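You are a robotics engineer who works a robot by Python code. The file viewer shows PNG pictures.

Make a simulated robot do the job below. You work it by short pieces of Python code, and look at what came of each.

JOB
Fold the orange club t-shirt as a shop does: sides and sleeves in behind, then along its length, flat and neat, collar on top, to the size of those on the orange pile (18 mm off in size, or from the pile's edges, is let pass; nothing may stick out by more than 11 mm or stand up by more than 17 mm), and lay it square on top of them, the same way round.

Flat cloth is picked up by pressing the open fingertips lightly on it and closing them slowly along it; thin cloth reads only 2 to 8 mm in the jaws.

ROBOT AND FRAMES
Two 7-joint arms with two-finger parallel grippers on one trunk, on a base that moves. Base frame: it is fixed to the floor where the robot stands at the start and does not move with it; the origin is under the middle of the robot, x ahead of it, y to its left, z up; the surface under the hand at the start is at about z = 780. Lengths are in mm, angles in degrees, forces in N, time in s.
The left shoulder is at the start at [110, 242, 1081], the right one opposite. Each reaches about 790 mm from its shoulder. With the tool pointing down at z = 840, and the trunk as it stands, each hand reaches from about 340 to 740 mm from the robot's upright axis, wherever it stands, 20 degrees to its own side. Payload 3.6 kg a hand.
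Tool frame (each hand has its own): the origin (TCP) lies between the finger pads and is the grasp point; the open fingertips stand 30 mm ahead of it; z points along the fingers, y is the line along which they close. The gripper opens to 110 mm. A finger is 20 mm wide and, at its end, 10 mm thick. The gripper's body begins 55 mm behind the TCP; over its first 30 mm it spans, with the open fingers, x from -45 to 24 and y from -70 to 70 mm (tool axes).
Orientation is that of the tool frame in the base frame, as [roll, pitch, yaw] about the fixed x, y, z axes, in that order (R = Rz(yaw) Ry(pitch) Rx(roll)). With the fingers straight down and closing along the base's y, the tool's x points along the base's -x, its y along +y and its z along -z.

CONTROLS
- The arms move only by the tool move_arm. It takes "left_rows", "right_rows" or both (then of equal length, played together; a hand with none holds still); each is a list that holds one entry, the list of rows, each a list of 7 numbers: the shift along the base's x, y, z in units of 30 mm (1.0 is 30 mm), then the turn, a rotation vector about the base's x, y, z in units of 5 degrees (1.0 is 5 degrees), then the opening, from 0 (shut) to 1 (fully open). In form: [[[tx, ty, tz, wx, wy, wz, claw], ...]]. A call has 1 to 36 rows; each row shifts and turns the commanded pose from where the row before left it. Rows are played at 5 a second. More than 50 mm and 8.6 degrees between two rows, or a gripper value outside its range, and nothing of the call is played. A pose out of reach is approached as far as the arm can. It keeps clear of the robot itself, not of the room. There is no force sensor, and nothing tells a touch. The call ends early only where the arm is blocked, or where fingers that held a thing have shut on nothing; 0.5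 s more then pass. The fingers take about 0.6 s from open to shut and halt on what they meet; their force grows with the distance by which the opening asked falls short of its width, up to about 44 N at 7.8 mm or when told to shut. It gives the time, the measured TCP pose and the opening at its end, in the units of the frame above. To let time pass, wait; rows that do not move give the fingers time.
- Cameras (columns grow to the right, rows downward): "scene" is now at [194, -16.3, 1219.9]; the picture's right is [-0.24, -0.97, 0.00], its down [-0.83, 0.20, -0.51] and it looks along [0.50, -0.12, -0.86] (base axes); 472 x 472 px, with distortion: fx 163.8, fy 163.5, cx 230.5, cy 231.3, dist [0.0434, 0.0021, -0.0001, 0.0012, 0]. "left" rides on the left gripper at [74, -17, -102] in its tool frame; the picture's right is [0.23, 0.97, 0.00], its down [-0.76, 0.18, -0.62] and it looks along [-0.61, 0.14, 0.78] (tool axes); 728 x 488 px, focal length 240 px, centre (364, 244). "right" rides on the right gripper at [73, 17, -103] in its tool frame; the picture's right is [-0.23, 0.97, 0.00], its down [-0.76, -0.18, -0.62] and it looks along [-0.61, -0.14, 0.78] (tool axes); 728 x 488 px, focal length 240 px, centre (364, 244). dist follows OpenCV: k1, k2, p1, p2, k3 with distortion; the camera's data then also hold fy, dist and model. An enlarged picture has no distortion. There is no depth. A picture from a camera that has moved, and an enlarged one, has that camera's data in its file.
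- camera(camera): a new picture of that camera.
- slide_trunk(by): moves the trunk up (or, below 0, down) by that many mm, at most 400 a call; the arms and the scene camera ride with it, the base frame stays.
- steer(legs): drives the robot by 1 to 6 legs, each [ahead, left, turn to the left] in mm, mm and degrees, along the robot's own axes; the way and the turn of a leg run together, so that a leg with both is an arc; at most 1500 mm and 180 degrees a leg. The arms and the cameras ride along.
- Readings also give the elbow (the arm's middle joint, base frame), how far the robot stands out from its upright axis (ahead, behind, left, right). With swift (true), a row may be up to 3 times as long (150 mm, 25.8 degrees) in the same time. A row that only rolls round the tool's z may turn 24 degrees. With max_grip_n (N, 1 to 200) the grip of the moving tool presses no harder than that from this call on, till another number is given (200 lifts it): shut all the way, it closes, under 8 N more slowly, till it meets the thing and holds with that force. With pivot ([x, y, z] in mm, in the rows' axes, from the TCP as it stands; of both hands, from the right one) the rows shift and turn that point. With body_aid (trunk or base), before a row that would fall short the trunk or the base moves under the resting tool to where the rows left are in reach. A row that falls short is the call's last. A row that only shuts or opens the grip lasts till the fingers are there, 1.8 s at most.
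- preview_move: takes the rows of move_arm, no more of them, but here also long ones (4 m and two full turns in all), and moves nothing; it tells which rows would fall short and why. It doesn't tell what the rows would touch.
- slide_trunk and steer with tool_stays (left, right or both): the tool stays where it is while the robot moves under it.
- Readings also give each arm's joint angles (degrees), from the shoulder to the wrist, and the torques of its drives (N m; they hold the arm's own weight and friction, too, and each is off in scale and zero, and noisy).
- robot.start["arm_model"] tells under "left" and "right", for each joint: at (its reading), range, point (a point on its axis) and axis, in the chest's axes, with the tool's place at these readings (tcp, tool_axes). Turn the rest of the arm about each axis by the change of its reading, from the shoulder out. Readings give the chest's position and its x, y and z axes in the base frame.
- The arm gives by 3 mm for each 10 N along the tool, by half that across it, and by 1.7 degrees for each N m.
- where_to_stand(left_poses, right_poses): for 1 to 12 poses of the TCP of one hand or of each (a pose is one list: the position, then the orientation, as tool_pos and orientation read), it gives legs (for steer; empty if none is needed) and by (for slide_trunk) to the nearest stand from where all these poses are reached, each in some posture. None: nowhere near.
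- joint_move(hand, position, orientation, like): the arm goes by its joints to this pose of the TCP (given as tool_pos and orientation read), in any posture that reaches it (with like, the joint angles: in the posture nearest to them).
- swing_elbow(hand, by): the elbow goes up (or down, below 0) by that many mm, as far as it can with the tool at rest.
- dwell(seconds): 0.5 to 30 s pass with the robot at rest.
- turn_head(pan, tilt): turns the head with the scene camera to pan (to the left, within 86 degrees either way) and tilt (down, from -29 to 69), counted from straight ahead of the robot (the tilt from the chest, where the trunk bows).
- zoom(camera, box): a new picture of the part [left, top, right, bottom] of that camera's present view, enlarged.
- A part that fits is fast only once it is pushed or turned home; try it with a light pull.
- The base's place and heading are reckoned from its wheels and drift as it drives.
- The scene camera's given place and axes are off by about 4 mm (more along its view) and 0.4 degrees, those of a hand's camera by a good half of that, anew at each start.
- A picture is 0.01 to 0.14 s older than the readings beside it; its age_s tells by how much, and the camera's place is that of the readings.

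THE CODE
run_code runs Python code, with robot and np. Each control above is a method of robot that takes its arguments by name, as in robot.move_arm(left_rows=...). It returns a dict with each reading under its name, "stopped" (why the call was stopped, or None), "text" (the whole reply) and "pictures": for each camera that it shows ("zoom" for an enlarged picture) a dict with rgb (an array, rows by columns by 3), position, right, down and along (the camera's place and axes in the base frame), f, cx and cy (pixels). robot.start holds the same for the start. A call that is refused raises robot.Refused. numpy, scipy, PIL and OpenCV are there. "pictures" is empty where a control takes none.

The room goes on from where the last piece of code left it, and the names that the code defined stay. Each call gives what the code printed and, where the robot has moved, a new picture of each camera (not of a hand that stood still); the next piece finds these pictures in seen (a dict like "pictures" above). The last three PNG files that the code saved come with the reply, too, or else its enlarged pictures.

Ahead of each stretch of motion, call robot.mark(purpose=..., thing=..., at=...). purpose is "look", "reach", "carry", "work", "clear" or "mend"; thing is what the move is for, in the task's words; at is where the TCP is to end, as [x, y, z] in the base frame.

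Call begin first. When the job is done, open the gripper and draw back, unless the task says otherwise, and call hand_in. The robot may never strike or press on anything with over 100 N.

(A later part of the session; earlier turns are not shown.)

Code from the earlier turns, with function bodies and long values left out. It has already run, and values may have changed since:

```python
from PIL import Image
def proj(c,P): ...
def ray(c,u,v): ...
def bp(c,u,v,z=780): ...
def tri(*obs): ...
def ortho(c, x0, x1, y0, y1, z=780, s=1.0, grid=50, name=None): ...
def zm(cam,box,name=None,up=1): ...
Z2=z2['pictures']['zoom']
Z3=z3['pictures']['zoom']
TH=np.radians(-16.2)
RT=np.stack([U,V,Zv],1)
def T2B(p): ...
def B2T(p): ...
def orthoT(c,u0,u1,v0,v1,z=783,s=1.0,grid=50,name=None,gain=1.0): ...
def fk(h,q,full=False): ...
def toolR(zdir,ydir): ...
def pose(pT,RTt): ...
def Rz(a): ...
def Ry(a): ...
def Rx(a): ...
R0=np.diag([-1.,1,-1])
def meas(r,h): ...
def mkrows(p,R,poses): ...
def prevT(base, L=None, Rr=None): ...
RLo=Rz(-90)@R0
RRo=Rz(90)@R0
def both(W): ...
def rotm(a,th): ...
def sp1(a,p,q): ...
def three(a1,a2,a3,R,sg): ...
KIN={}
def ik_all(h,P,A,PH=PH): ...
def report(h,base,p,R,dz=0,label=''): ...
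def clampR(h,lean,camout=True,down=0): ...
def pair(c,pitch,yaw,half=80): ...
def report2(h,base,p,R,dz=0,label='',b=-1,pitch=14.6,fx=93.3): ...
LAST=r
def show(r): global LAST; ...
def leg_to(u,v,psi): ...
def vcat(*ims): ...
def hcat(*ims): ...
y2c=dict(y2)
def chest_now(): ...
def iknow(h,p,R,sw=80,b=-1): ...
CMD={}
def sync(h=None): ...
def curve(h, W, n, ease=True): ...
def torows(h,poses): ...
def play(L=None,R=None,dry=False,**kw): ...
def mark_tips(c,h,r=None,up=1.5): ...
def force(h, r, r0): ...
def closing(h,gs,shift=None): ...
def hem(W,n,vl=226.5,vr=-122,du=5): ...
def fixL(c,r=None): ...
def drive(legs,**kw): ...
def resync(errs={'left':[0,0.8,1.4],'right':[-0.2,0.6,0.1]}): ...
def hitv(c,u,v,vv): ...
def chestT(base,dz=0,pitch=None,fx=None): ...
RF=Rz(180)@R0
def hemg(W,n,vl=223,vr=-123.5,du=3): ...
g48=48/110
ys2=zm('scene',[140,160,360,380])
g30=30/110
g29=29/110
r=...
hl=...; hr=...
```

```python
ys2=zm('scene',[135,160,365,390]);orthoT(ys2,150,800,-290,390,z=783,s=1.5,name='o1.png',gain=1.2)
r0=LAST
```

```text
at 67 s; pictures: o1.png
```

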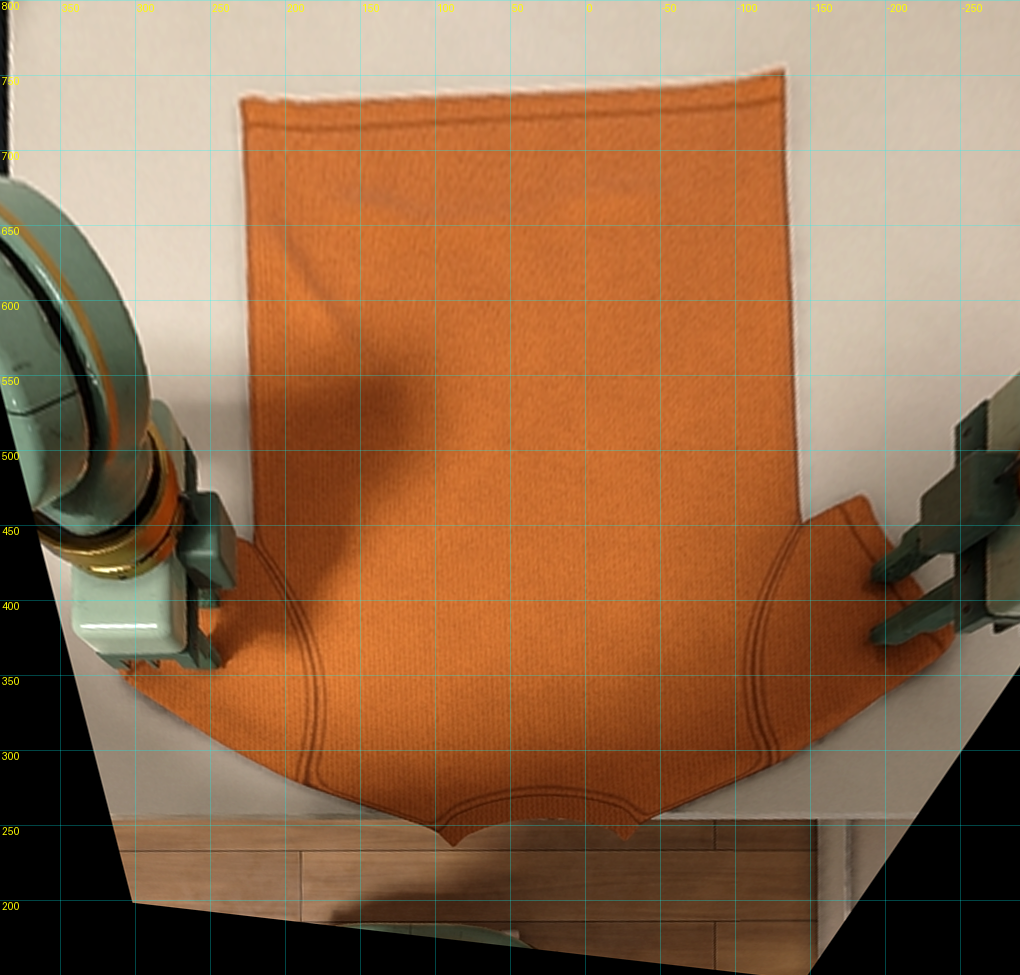

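```python
robot.mark(purpose='mend',thing='orange t-shirt (slide it square to the edge)',at=list(T2B([341,260,810])))
r=play(L=curve('left',[([373,250,807.5],RLo,g29)],2),R=curve('right',[([392,-197,810],RRo,g30)],2))
print(force('left',r,r0),force('right',r,r0))
```

```text
t 67.8 stopped None
left T [371.8 251.3 811.5] z [ 0. -0. -1.] x [-0.01  1.   -0.  ] g 29.0 q [91.2, 39.9, -92.7, 129.1, 108.4, -106.3, 34.3] el [ 344.  540. 1020.]
right T [ 392.3 -196.6  810.9] z [-0.   -0.01 -1.  ] x [ 0.   -1.    0.01] g 30.2 q [81.6, 72.0, -80.6, 126.0, 108.5, -101.7, -5.1] el [ 200. -409. 1038.]
base T [-21.5 122.6] -0.6 chest [  69.9  122.4 1086.3] pitch -14.6 out [470.0, 320.0, 480.0, 600.0]
 err left [-1.2  1.3  4. ] [-0.1 -0.2  0.3] tq [9.79, -0.48, 4.93, 1.27, -0.13, -0.01, -0.04]
 err right [0.3 0.4 0.9] [-0.3  0.2  0.2] tq [8.57, 3.18, 5.42, 0.85, 0.05, -0.06, 0.03]
[-0.4  0.4  6.2] [-0.2 -0.1  3.5]
at 68 s; pictures: scene, right, left
```

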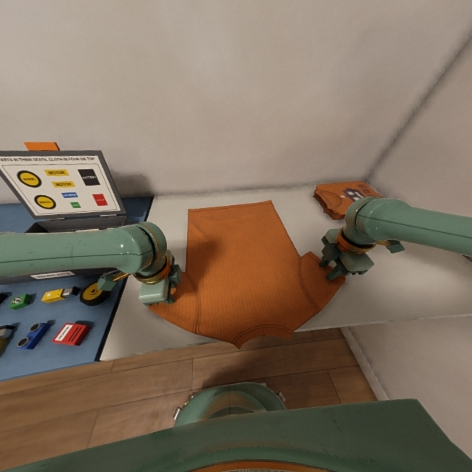

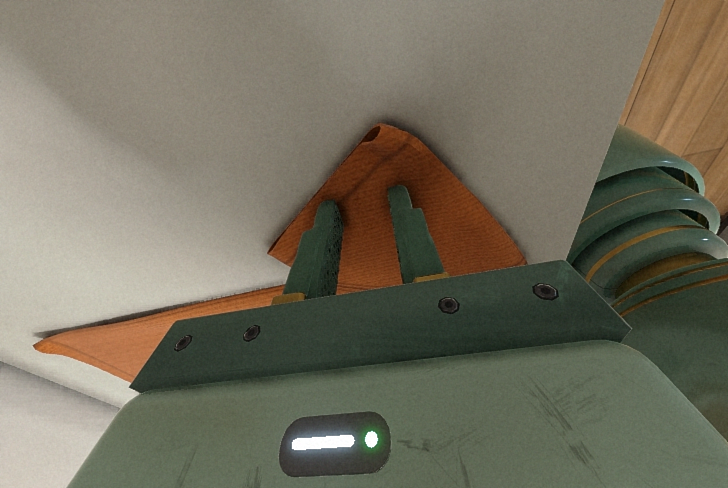

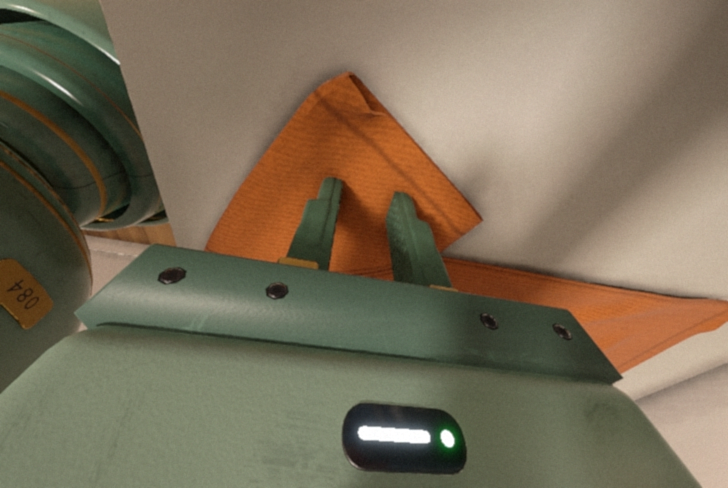

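```python
r=play(L=curve('left',[([340,253,808],Rz(-2)@RLo,g29)],8),R=curve('right',[([343,-198,809.5],Rz(-2)@RRo,g30)],8))
print(force('left',r,r0),force('right',r,r0))
ys2=zm('scene',[135,160,365,390]);orthoT(ys2,150,800,-290,390,z=783,s=1.5,name='o1.png',gain=1.2)
```

```text
t 69.9 stopped None
left T [340.2 253.4 811.7] z [-0.  0. -1.] x [0.03 1.   0.  ] g 29.0 q [90.1, 40.7, -93.6, 135.2, 107.4, -107.7, 38.4] el [ 340.  543. 1017.]
right T [ 343.3 -197.5  810.9] z [ 0. -0. -1.] x [-0.03 -1.    0.  ] g 30.2 q [78.8, 78.8, -81.2, 136.0, 104.8, -98.9, -0.6] el [ 166. -420. 1048.]
base T [-21.5 122.6] -0.6 chest [  69.9  122.2 1087.3] pitch -14.5 out [430.0, 320.0, 490.0, 610.0]
 err left [0.2 0.4 3.7] [0.  0.  0.4] tq [8.84, 0.0, 3.88, 1.99, 0.33, 0.18, -0.02]
 err right [0.3 0.5 1.4] [-0.2 -0.1  0.3] tq [5.55, 3.74, 4.04, 1.62, 0.19, -0.07, 0.06]
[ 1.9 -0.4  7.9] [1.4 0.  9.6]
at 70 s; pictures: scene, right, left, o1.png
```

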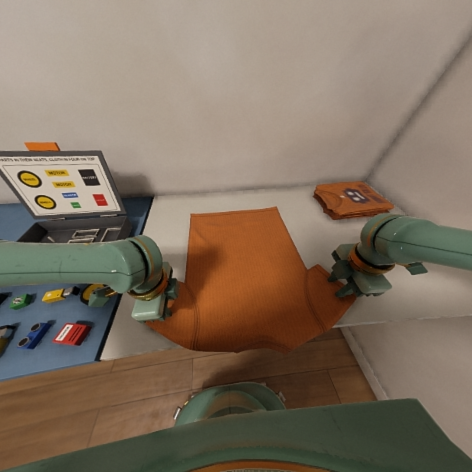

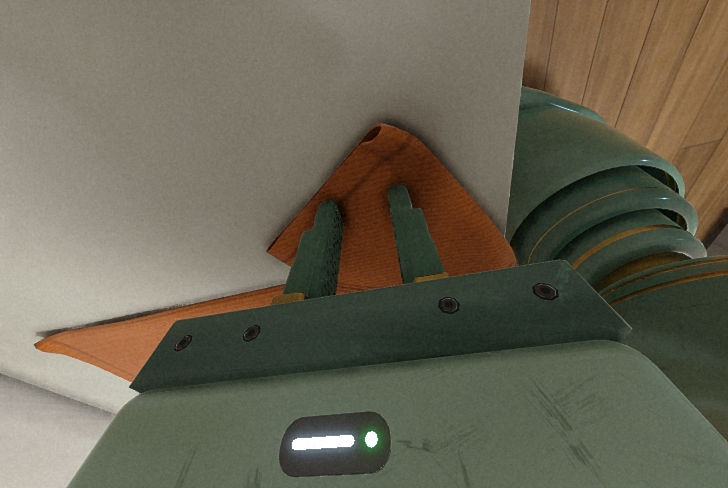

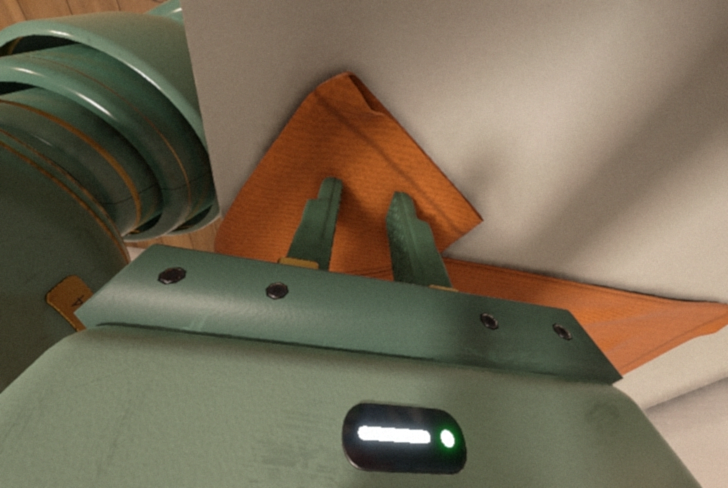

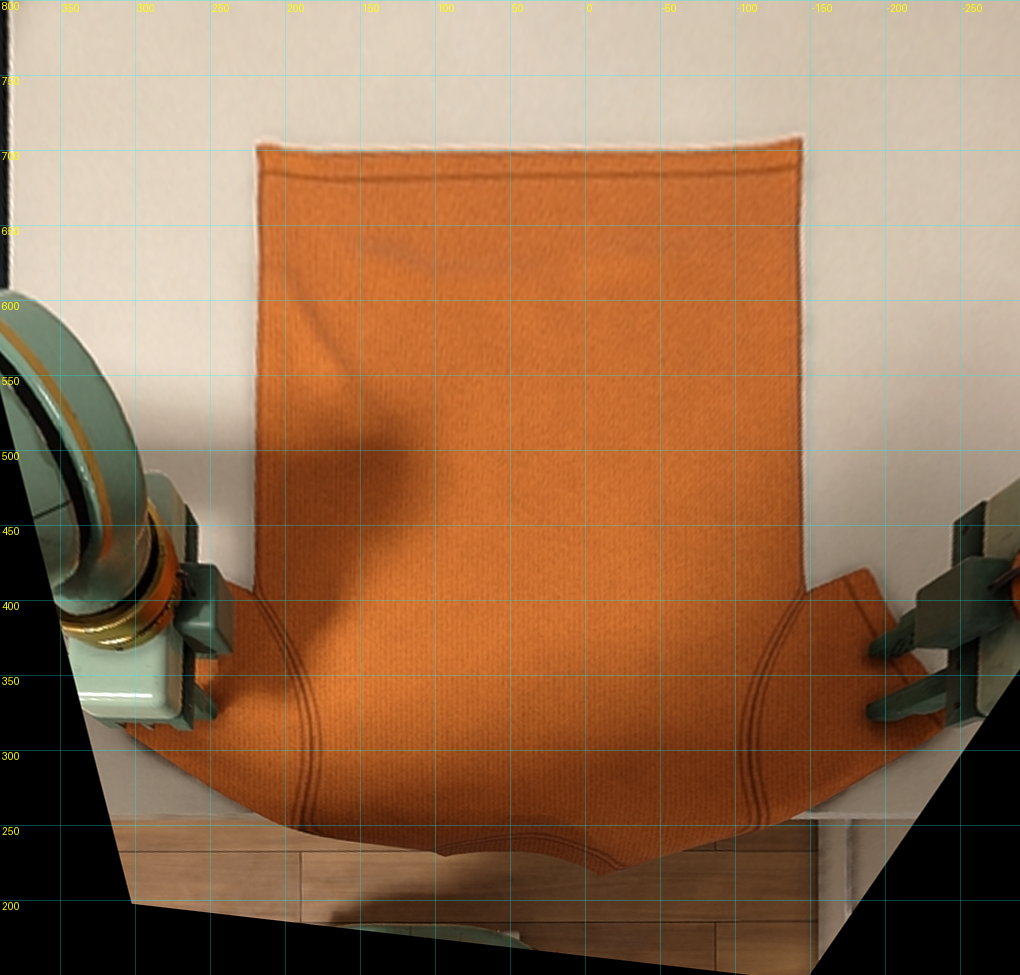

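```python
y3=zm('scene',[305,160,405,260])
ims=[orthoT(c,570,840,-610,-290,z=812,s=1.6,grid=20,gain=1.3) for c in (Z2,y2c,y3,Z3)]
vcat(hcat(*ims[:2]),hcat(*ims[2:])).save('o2.png')
def margin(h,base,p,R,dz,sws=np.radians(np.arange(55,125,8.))):
    c,C=chestT(base,dz);pp=C.T@(np.array(p,float)-c);RR=C.T@R
    D=np.linalg.norm(pp-190*RR[:,2]-KIN[h]['S'])
    o=ik_all(h,pp,RR,sws)
    if o is None: return (590-D)/3
    if -1 not in o: return -30
    q=o[-1];rg=KIN[h]['rng'];m=np.nan_to_num(np.minimum(q-rg[:,0],rg[:,1]-q).min(1),nan=-30)
    return min(m.max(),(592-D)/3)
import warnings;warnings.filterwarnings('ignore')
res=[]
for dz in (0,60):
  for bu in (-40,-20,0,20):
    for bv in (140,170,200,230,260):
      for ps in (-20,-10,0):
        b=(bu,bv,ps)
        m=[margin('right',b,[325,305,810],RF,dz),margin('right',b,[325,138,940],Rx(10)@RF,dz),margin('right',b,[325,-25,820],RF,dz),
           margin('left',b,[675,208,810],Ry(-10)@R0,dz),margin('left',b,[670,75,820],Rx(-10)@Ry(-20)@R0,dz)]
        res.append((min(m),dz,b,np.round(m)))
res.sort(key=lambda x:-x[0])
for x in res[:10]: print(x)
```

```text
(np.float64(8.75643536203869), 60, (20, 260, -20), array([ 9., 17., 19., 18.,  9.]))
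(np.float64(6.0658775605603905), 60, (20, 200, -10), array([ 7., 13., 11., 12.,  6.]))
(np.float64(5.810865680738303), 0, (20, 260, -20), array([ 6., 14., 10., 29., 20.]))
(np.float64(5.761370524424944), 0, (0, 260, -20), array([ 6., 18., 15., 24., 15.]))
(np.float64(5.4886015357221005), 0, (-20, 260, -20), array([ 5., 22., 19., 18., 10.]))
(np.float64(5.464036623811655), 0, (-20, 200, -10), array([ 5., 17.,  9., 11.,  6.]))
(np.float64(5.246335884324488), 0, (0, 200, -10), array([ 5., 14.,  5., 17., 12.]))
(np.float64(4.857099555940721), 0, (0, 230, -10), array([11., 10.,  5., 13.,  6.]))
(np.float64(4.752792681784665), 0, (-40, 260, -20), array([ 5., 26., 24., 12.,  5.]))
(np.float64(3.7977925059441304), 60, (0, 260, -20), array([ 8., 21., 24., 12.,  4.]))
at 71 s; pictures: o2.png
```

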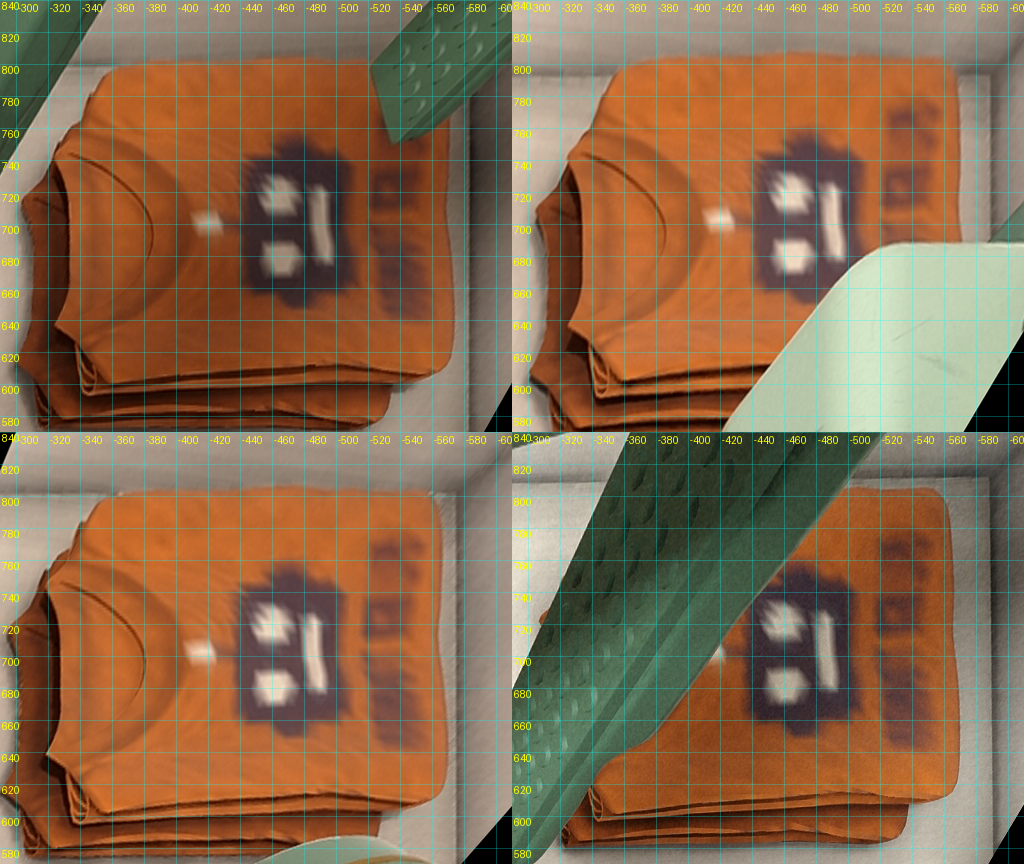

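```python
def prevT(base,L=None,Rr=None,pre=True):
    bx,by,bh=LAST['robot x, y, heading']
    M=Rz(bh)@Rz(-base[2]);o=np.array([bx,by,0.]);b=np.array([base[0],base[1],0.])
    kw={}
    for h,W in (('left',L),('right',Rr)):
        if W is None: continue
        p,R=meas(LAST,h)
        W2=[(o+M@(np.array(q,float)-b),M@Q,0.3) for q,Q in W]
        if pre: W2=[(p+[0,0,70],R,0.3)]+W2
        kw[h+'_rows']=[mkrows(p,R,W2)]
    return robot.preview_move(**kw)['text']
for base in [(-30,265,-20),(-15,250,-17),(-25,290,-22),(-10,280,-20)]:
    L=[([620,220,880],Ry(-10)@Rz(-30)@R0),([675,208,870],Ry(-10)@R0),([675,208,810],Ry(-10)@R0),([675,185,845],Ry(-12)@R0),([675,140,865],Ry(-15)@R0),([675,110,845],Ry(-18)@R0),([675,80,820],Ry(-20)@R0),([675,65,860],Ry(-20)@R0)]
    Rr=[([370,50,890],Rz(-45)@RF),([325,300,870],RF),([325,300,810],RF),([325,240,880],RF),([325,140,935],Rx(10)@RF),([325,50,880],RF),([325,-10,820],RF),([325,-30,860],RF)]
    print(base,prevT(base,L,Rr))
```

```text
(-30, 265, -20) every row is in reach
(-15, 250, -17) every row is in reach
(-25, 290, -22) every row is in reach
(-10, 280, -20) every row is in reach
at 71 s; pictures: scene
```

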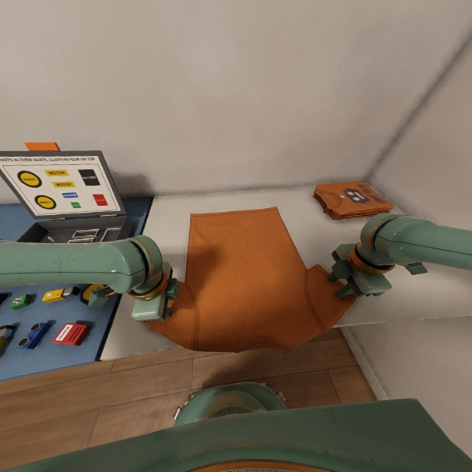

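```python
def base_now():
    b=LAST['robot x, y, heading'];p=B2T([b[0],b[1],0]);return (p[0],p[1],b[2]-np.degrees(TH))
def via(bf,p,R):
    b=base_now();M=Rz(b[2]-bf[2])
    return np.array([b[0],b[1],0])+M@(np.array(p,float)-[bf[0],bf[1],0]),M@R
ERR={'left':np.array([-.5,1.1,1.5]),'right':np.array([-.3,.7,.2])}
def drive(legs,**kw):
    e={h:B2T(LAST[h+'_tool_pos'])-CMD[h][0] for h in CMD}
    r=robot.steer(legs=legs,**kw);show(r)
    for h in CMD:
        p,R=meas(r,h);CMD[h][0]=B2T(p)-e[h];CMD[h][1]=RT.T@R
    return r
bf=(-20,255,-18);g22=22/110
robot.mark(purpose='reach',thing='left sleeve and left hem corner of the orange t-shirt',at=list(T2B([325,300,810])))
pl,Rl=via(bf,[672,208,870],Ry(-10)@R0);pr,Rr_=via(bf,[328,295,870],RF);print(pl,pr)
r=play(L=curve('left',[([345,253,850],RLo,g29,2),([520,290,890],Ry(-5)@Rz(55)@RLo,g22,9),(pl,Rl,g22,16)],20),R=curve('right',[([348,-195,850],RRo,g30,2),([365,0,885],Rz(50)@RRo,g22,8),(pr,Rr_,g22,16)],20))
if r:
    r=drive([leg_to(*bf)])
```

```text
[652.93801888 284.66954076 870.        ] [298.66279694 264.81841681 870.        ]
t 75.5 stopped None
left T [652.6 286.8 871.4] z [ 0.17  0.06 -0.98] x [-0.94 -0.3  -0.18] g 23.0 q [104.2, 22.4, -94.1, 65.4, 112.0, -97.6, 92.1] el [ 391.  452. 1078.]
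right T [299.2 265.3 870.7] z [-0. -0. -1.] x [ 0.95  0.3  -0.  ] g 21.4 q [88.4, -15.7, -83.2, 97.5, 122.1, -128.9, -41.2] el [ 369.  -10. 1004.]
base T [-21.5 122.6] -0.6 chest [  70.2  122.5 1087.1] pitch -14.6 out [710.0, 320.0, 400.0, 310.0]
 err left [-0.3  2.1  1.4] [ 0.2 -0.2  0.4] tq [16.8, -0.88, 6.93, 0.36, -0.26, 0.02, -0.01]
 err right [0.5 0.5 0.7] [-0.1  0.2  0.3] tq [11.01, -2.31, 7.05, 1.72, -0.07, 0.11, 0.04]
t 77.0 stopped None
left T [671.3 205.6 871.3] z [ 0.18  0.   -0.98] x [-0.98 -0.   -0.18] g 23.0 q [104.2, 22.5, -94.1, 65.7, 112.0, -97.5, 92.1] el [ 473.  444. 1078.]
right T [328.  291.8 870.1] z [-0.  0. -1.] x [ 1.  0. -0.] g 21.4 q [88.3, -15.7, -83.2, 97.6, 122.0, -128.9, -41.2] el [ 313.    9. 1004.]
base T [-20.1 256.4] -17.9 chest [  67.1  223.8 1087. ] pitch -14.6 out [710.0, 320.0, 400.0, 310.0]
at 77 s; pictures: scene, right, left
```

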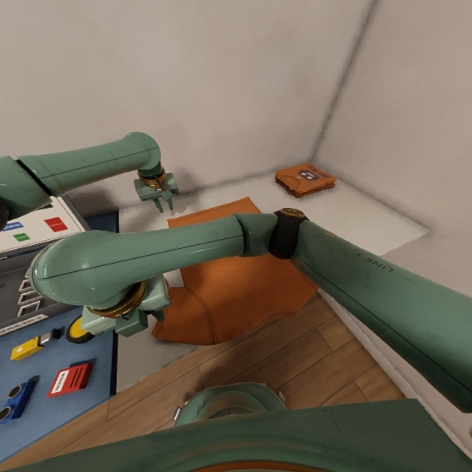

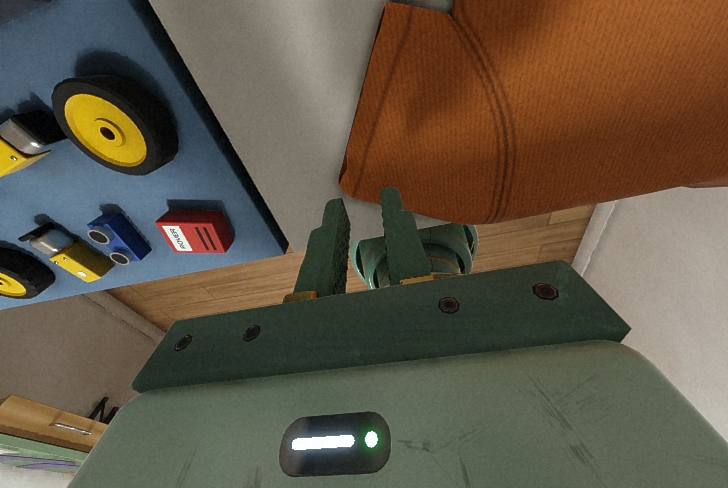

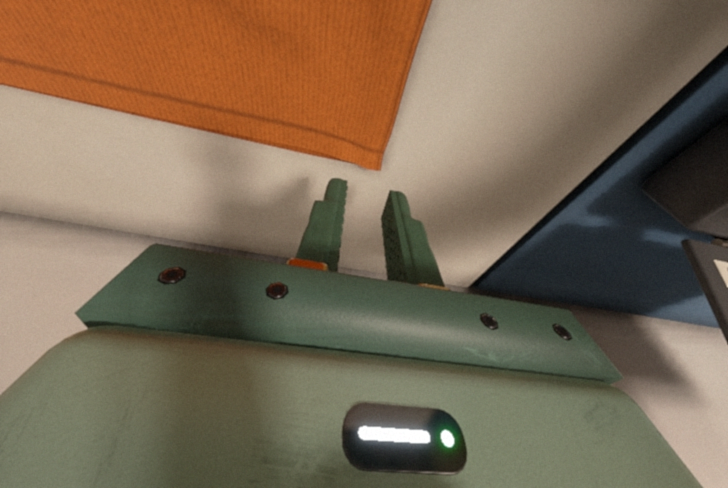

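```python
l=fixL(seen['left']);rr=seen['right']
a=orthoT(l,560,760,100,300,z=782,s=3,grid=20,gain=1.1);b=orthoT(rr,240,440,150,350,z=782,s=3,grid=20,gain=1.5)
hcat(a,b).save('o1.png')
orthoT(seen['scene'],150,900,-650,450,z=782,s=1.1,name='o2.png',gain=1.2)
hr=zm('right',[290,120,440,220],'z1.png')
```

```text
at 77 s; pictures: o1.png, o2.png, z1.png
```

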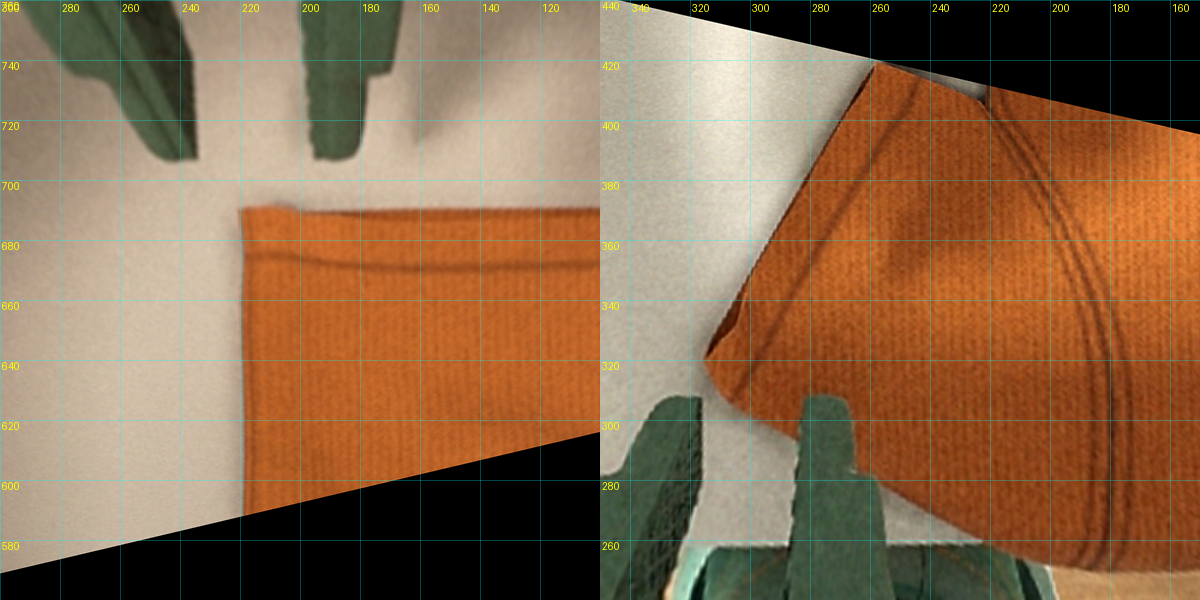

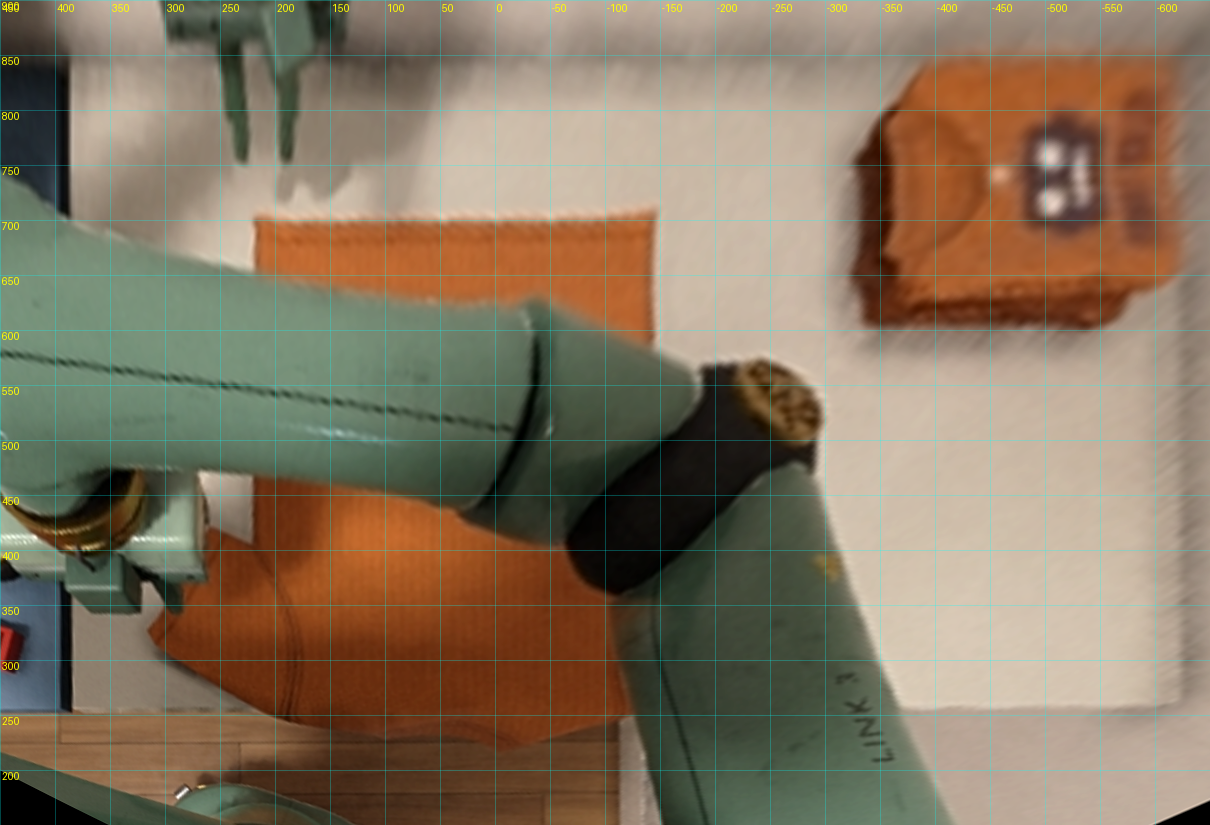

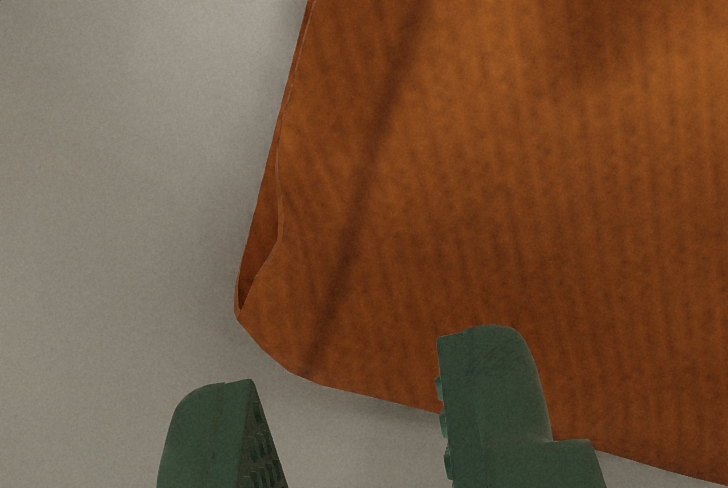

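```python
CMD['left'][2]=23/110;CMD['right'][2]=21.4/110
RfL=Ry(-10)@R0
r0=play(L=curve('left',[([666,204.5,835],RfL,23/110),([666,204.5,816],RfL,23/110)],7),R=curve('right',[([322.5,294.5,835],RF,21.4/110),([322.5,294.5,817],RF,21.4/110)],7))
r=play(L=curve('left',[([666,204.5,809.5],RfL,23/110)],3),R=curve('right',[([322.5,294.5,810],RF,21.4/110)],3))
print(force('left',r,r0),force('right',r,r0))
def hz(name='z1.png',bl=[280,120,460,240],br=[270,120,450,240]):
    a=zm('left',bl);b=zm('right',br)
    hcat(Image.fromarray(a['rgb']),Image.fromarray(b['rgb'])).save(name);return a,b
hl,hr=hz()
```

```text
t 78.8 stopped None
left T [665.5 207.6 817.9] z [ 0.18  0.   -0.98] x [-0.98 -0.   -0.18] g 23.0 q [98.7, 22.5, -94.8, 65.9, 105.8, -91.7, 91.1] el [ 472.  444. 1050.]
right T [322.8 295.9 817.8] z [-0.  0. -1.] x [ 1.  0. -0.] g 21.4 q [80.4, -15.2, -87.2, 96.3, 112.2, -126.1, -44.9] el [299.  11. 964.]
base T [-20.1 256.4] -17.9 chest [  66.9  225.2 1087.1] pitch -14.6 out [700.0, 320.0, 400.0, 310.0]
 err left [-0.5  3.1  1.9] [ 0.1 -0.2  0.2] tq [17.26, 0.15, 6.84, 0.49, -0.2, -0.04, -0.02]
 err right [0.3 1.4 0.8] [0.1 0.2 0.2] tq [10.5, -4.1, 6.53, 2.08, -0.03, 0.05, -0.02]
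t 79.7 stopped None
left T [665.9 207.5 811.1] z [ 0.18  0.   -0.98] x [-0.98 -0.   -0.18] g 23.0 q [98.0, 22.2, -94.8, 65.3, 105.1, -90.9, 90.7] el [ 471.  443. 1046.]
right T [323.2 295.5 811.5] z [-0.  0. -1.] x [ 1.  0. -0.] g 21.4 q [79.4, -15.0, -87.6, 96.0, 110.9, -125.7, -45.7] el [297.  10. 959.]
base T [-20.1 256.4] -17.9 chest [  66.8  225.2 1087.2] pitch -14.6 out [700.0, 320.0, 400.0, 310.0]
 err left [-0.1  3.   1.6] [ 0.1 -0.2  0.2] tq [16.81, -0.49, 6.91, 0.28, -0.19, -0.03, -0.03]
 err right [0.7 1.  1.5] [0.1 0.1 0.2] tq [10.92, -4.72, 5.92, 2.46, 0.17, 0.06, 0.08]
[-0.2  0.3  0.7] [ 1.   0.7 -1. ]
at 80 s; pictures: scene, right, left, z1.png
```

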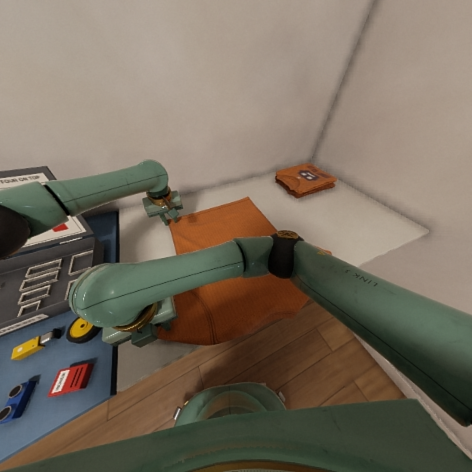

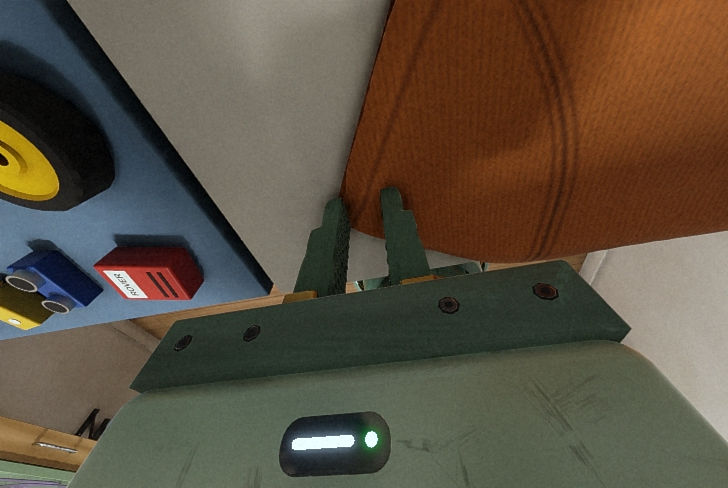

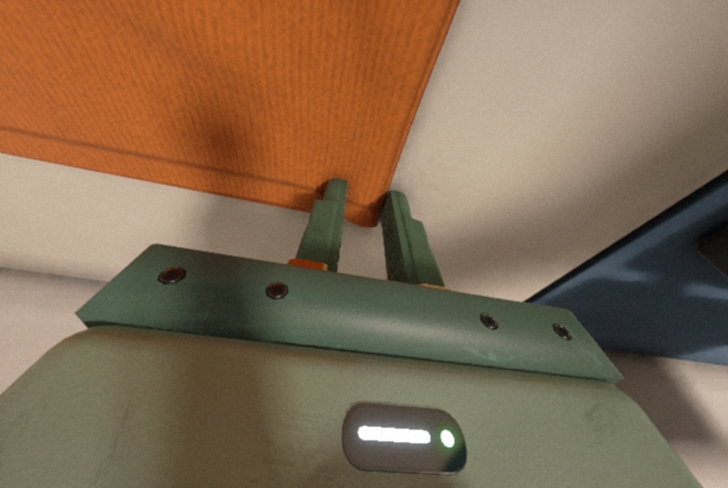

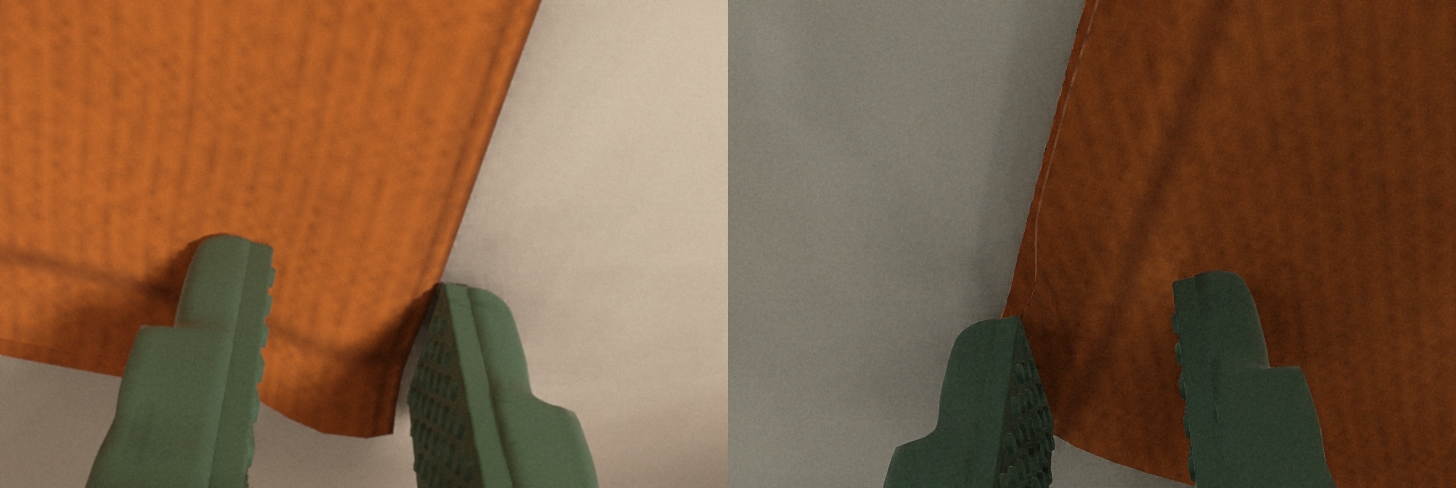

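```python
r=play(L=curve('left',[([666,202.3,809.5],RfL,23/110,1),([666,202.3,806.5],RfL,23/110,2)],2,ease=False),R=curve('right',[([322.5,294.5,808],RF,21.4/110)],2))
print(force('left',r,r0),force('right',r,r0))
```

```text
t 80.3 stopped None
left T [665.7 205.3 810.6] z [ 0.18  0.   -0.98] x [-0.98 -0.   -0.18] g 23.0 q [97.8, 21.8, -94.8, 64.8, 104.9, -90.8, 90.6] el [ 471.  441. 1045.]
right T [323.  295.7 811.2] z [-0.  0. -1.] x [ 1.  0. -0.] g 21.4 q [79.3, -15.1, -87.7, 95.9, 110.7, -125.7, -45.8] el [297.  10. 959.]
base T [-20.1 256.4] -17.9 chest [  66.2  224.9 1087.6] pitch -14.5 out [700.0, 320.0, 400.0, 310.0]
 err left [-0.3  3.   4.1] [ 0.1 -0.3  0.2] tq [14.71, -1.23, 6.0, 0.46, -0.09, 0.2, -0.04]
 err right [0.5 1.2 3.2] [0.1 0.1 0.2] tq [9.74, -3.36, 5.01, 1.9, 0.01, 0.2, -0.03]
[-1.   1.6  5.1] [ 0.3 -0.5  4.5]
at 80 s; pictures: scene
```

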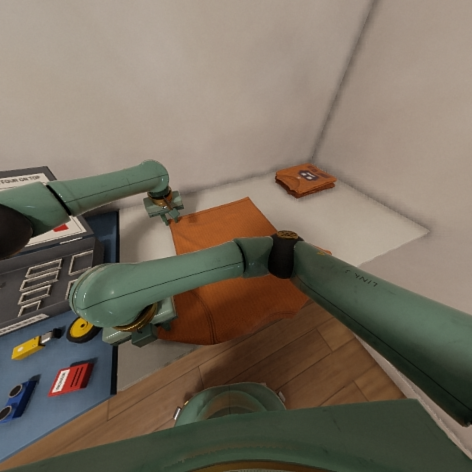

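```python
def closing(h,gs,shift=None,gend=3):
    p,R,g0=CMD[h]
    return [(p+(0 if shift is None else np.array(shift,float)*(g0*110-max(g,gend))/2),R,g/110) for g in gs]
r=play(L=closing('left',[19.5,16,12.5,7,0,0],[0,-1,0]),R=closing('right',[18,15,12,7,0,0],[0,-1,0]))
print(force('left',r,r0),force('right',r,r0))
hl,hr=hz()
```

```text
t 81.7 stopped None
left T [665.6 195.7 810.4] z [ 0.17 -0.   -0.98] x [-0.98  0.   -0.17] g 3.4 q [97.7, 20.0, -94.4, 62.8, 105.3, -91.0, 89.9] el [ 470.  432. 1044.]
right T [322.2 287.6 811.3] z [-0.  0. -1.] x [1. 0. 0.] g 0.0 q [79.1, -13.6, -87.3, 97.7, 111.1, -126.7, -44.9] el [296.   3. 956.]
base T [-20.1 256.4] -17.9 chest [  66.6  225.2 1086.8] pitch -14.5 out [710.0, 320.0, 390.0, 310.0]
 err left [-0.4  3.4  3.9] [ 0.  -0.  -0.1] tq [14.67, -0.84, 5.16, 0.99, 0.07, 0.28, 0.02]
 err right [-0.3  2.3  3.3] [0.  0.  0.1] tq [9.72, -2.15, 4.6, 1.83, -0.1, -0.21, 0.01]
[-0.3  1.7  5.5] [-0.1  2.   4.8]
at 82 s; pictures: scene, right, left, z1.png
```

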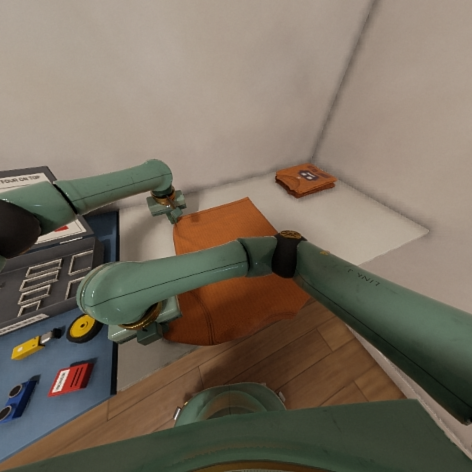

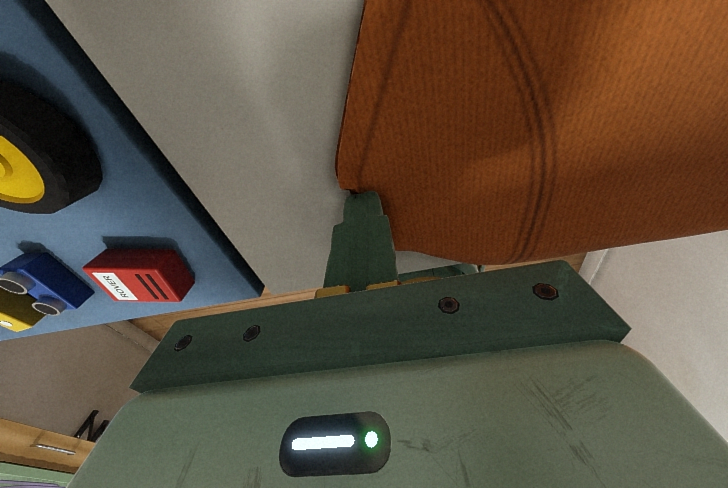

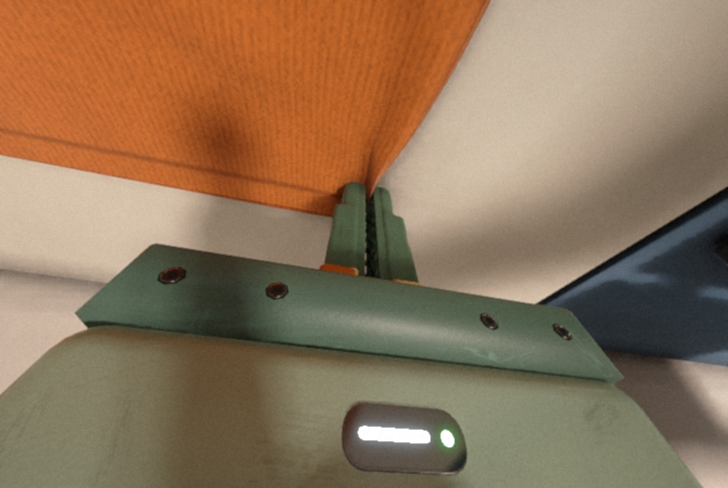

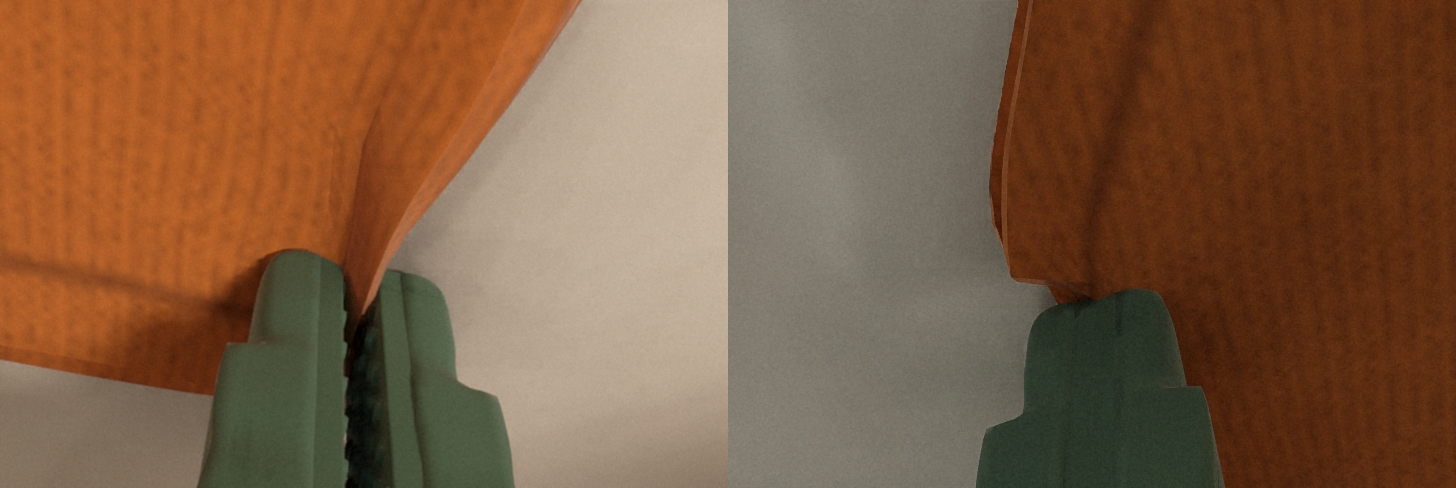

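```python
robot.mark(purpose='mend',thing='left sleeve of the orange t-shirt',at=list(T2B([327,288,810])))
r=play(R=curve('right',[([322.5,285.3,822],RF,0,2),([326,287,828],RF,32/110,5)],5,ease=False))
hr=zm('right',[270,100,480,240],'z1.png',1.5)
orthoT(zm('right',[250,60,520,240]),280,380,240,340,z=782,s=7,grid=10,gain=1.8,name='o1.png')
```

```text
t 83.1 stopped None
left T [665.7 195.5 810.4] z [ 0.17 -0.   -0.98] x [-0.98  0.   -0.17] g 3.4 q [97.7, 20.0, -94.4, 62.8, 105.3, -91.0, 90.0] el [ 470.  432. 1044.]
right T [325.7 288.2 829. ] z [ 0. -0. -1.] x [ 1. -0. -0.] g 32.2 q [82.3, -14.2, -86.3, 97.6, 114.6, -127.0, -43.9] el [303.   4. 972.]
base T [-20.1 256.4] -17.9 chest [  67.   225.3 1086.8] pitch -14.6 out [710.0, 320.0, 390.0, 310.0]
 err left [-0.3  3.2  3.9] [-0.1  0.  -0.1] tq [14.58, -1.03, 5.59, 0.68, 0.07, 0.2, -0.04]
 err right [-0.3  1.2  1. ] [-0.1  0.   0. ] tq [11.62, -3.23, 6.76, 2.5, 0.1, 0.0, 0.0]
at 83 s; pictures: scene, right, z1.png, o1.png
```

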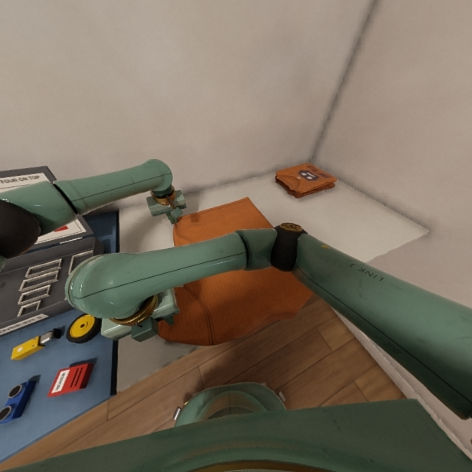

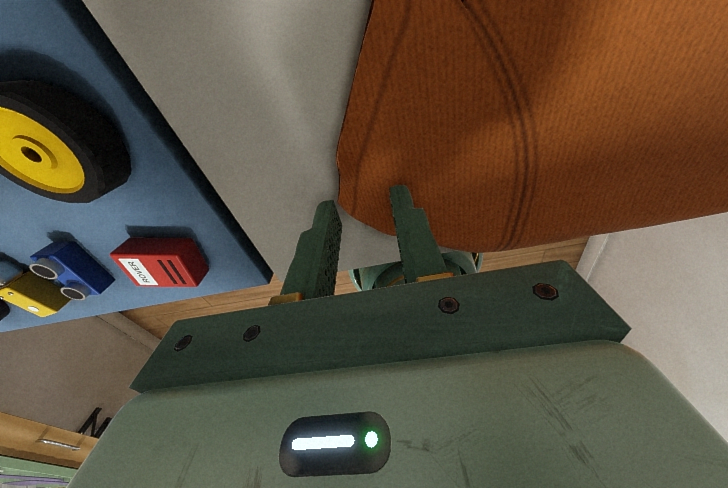

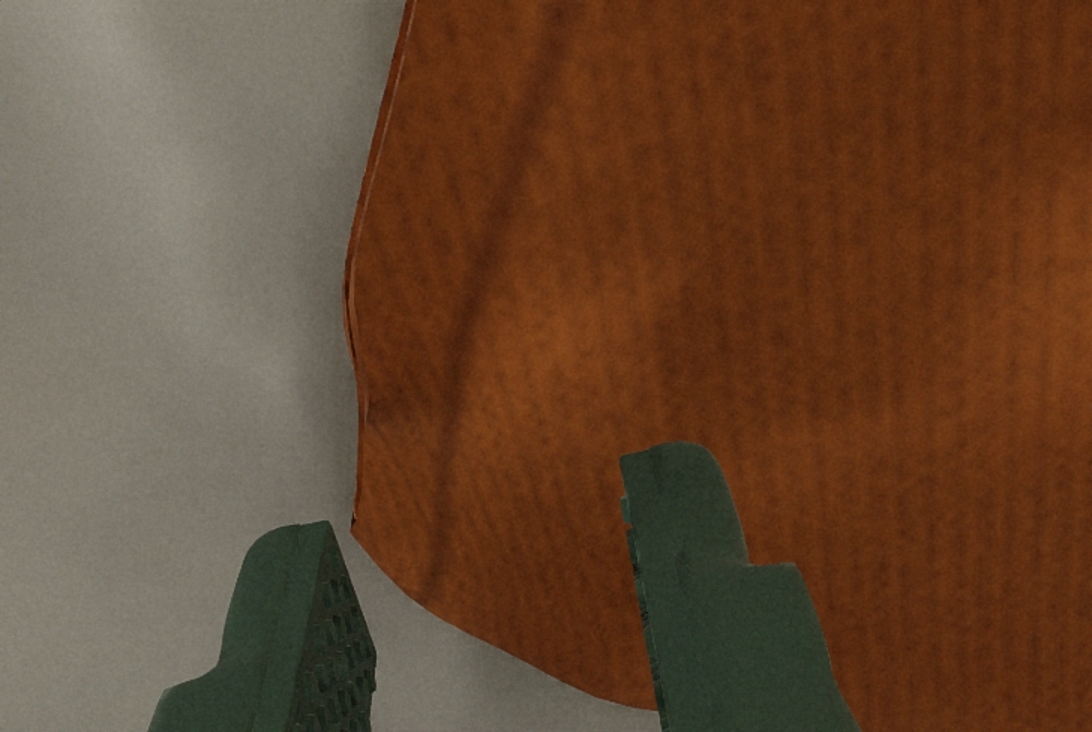

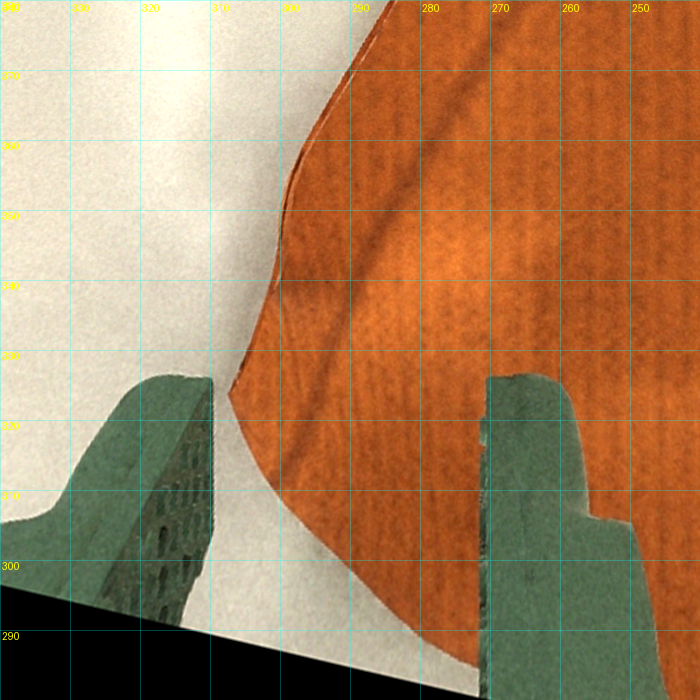

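```python
CMD['right'][2]=32.2/110
P=curve('right',[([326,279.5,820],RF,32.2/110,2),([326,279.5,808],RF,32.2/110,5)],5)
r=play(R=P);print(force('right',r,r0))
r=play(R=closing('right',[28.5,25,21.5,18,15,12,7,0,0],[0,-0.4,0]))
print(force('right',r,r0))
hr=zm('right',[270,100,480,240],'z1.png',1.5)
```

```text
t 84.3 stopped None
left T [665.6 195.5 810.5] z [ 0.18 -0.   -0.98] x [-0.98  0.   -0.18] g 3.4 q [97.7, 20.0, -94.4, 62.8, 105.3, -91.0, 89.9] el [ 470.  432. 1044.]
right T [326.2 280.8 811.3] z [ 0.  0. -1.] x [ 1. -0.  0.] g 32.2 q [79.7, -12.4, -87.3, 98.2, 111.2, -126.1, -45.9] el [298.  -4. 958.]
base T [-20.1 256.4] -17.9 chest [  66.6  225.1 1086.9] pitch -14.5 out [710.0, 320.0, 390.0, 300.0]
 err left [-0.4  3.2  4. ] [-0.  -0.1 -0.1] tq [14.55, -1.34, 5.47, 0.54, 0.02, 0.22, -0.05]
 err right [0.2 1.3 3.3] [ 0. -0.  0.] tq [9.52, -2.13, 4.46, 1.67, -0.03, -0.04, 0.0]
[0.2 1.3 5.9]
t 87.7 stopped None
left T [665.6 195.5 810.4] z [ 0.18 -0.   -0.98] x [-0.98  0.   -0.18] g 3.4 q [97.7, 20.0, -94.4, 62.8, 105.3, -91.0, 89.9] el [ 470.  432. 1044.]
right T [326.  275.8 811.4] z [ 0. -0. -1.] x [1. 0. 0.] g 2.9 q [79.0, -11.7, -86.7, 99.1, 111.4, -127.5, -45.3] el [296.  -8. 954.]
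base T [-20.1 256.4] -17.9 chest [  66.7  225.3 1086.9] pitch -14.5 out [710.0, 320.0, 390.0, 300.0]
 err left [-0.4  3.2  3.9] [-0.1 -0.1 -0.1] tq [14.75, -1.06, 5.39, 0.8, 0.17, 0.15, -0.03]
 err right [-0.   2.1  3.4] [-0.2 -0.2  0.2] tq [10.04, -2.39, 4.58, 1.49, -0.05, -0.19, 0.02]
[-0.   2.   4.7]
at 88 s; pictures: scene, right, z1.png
```

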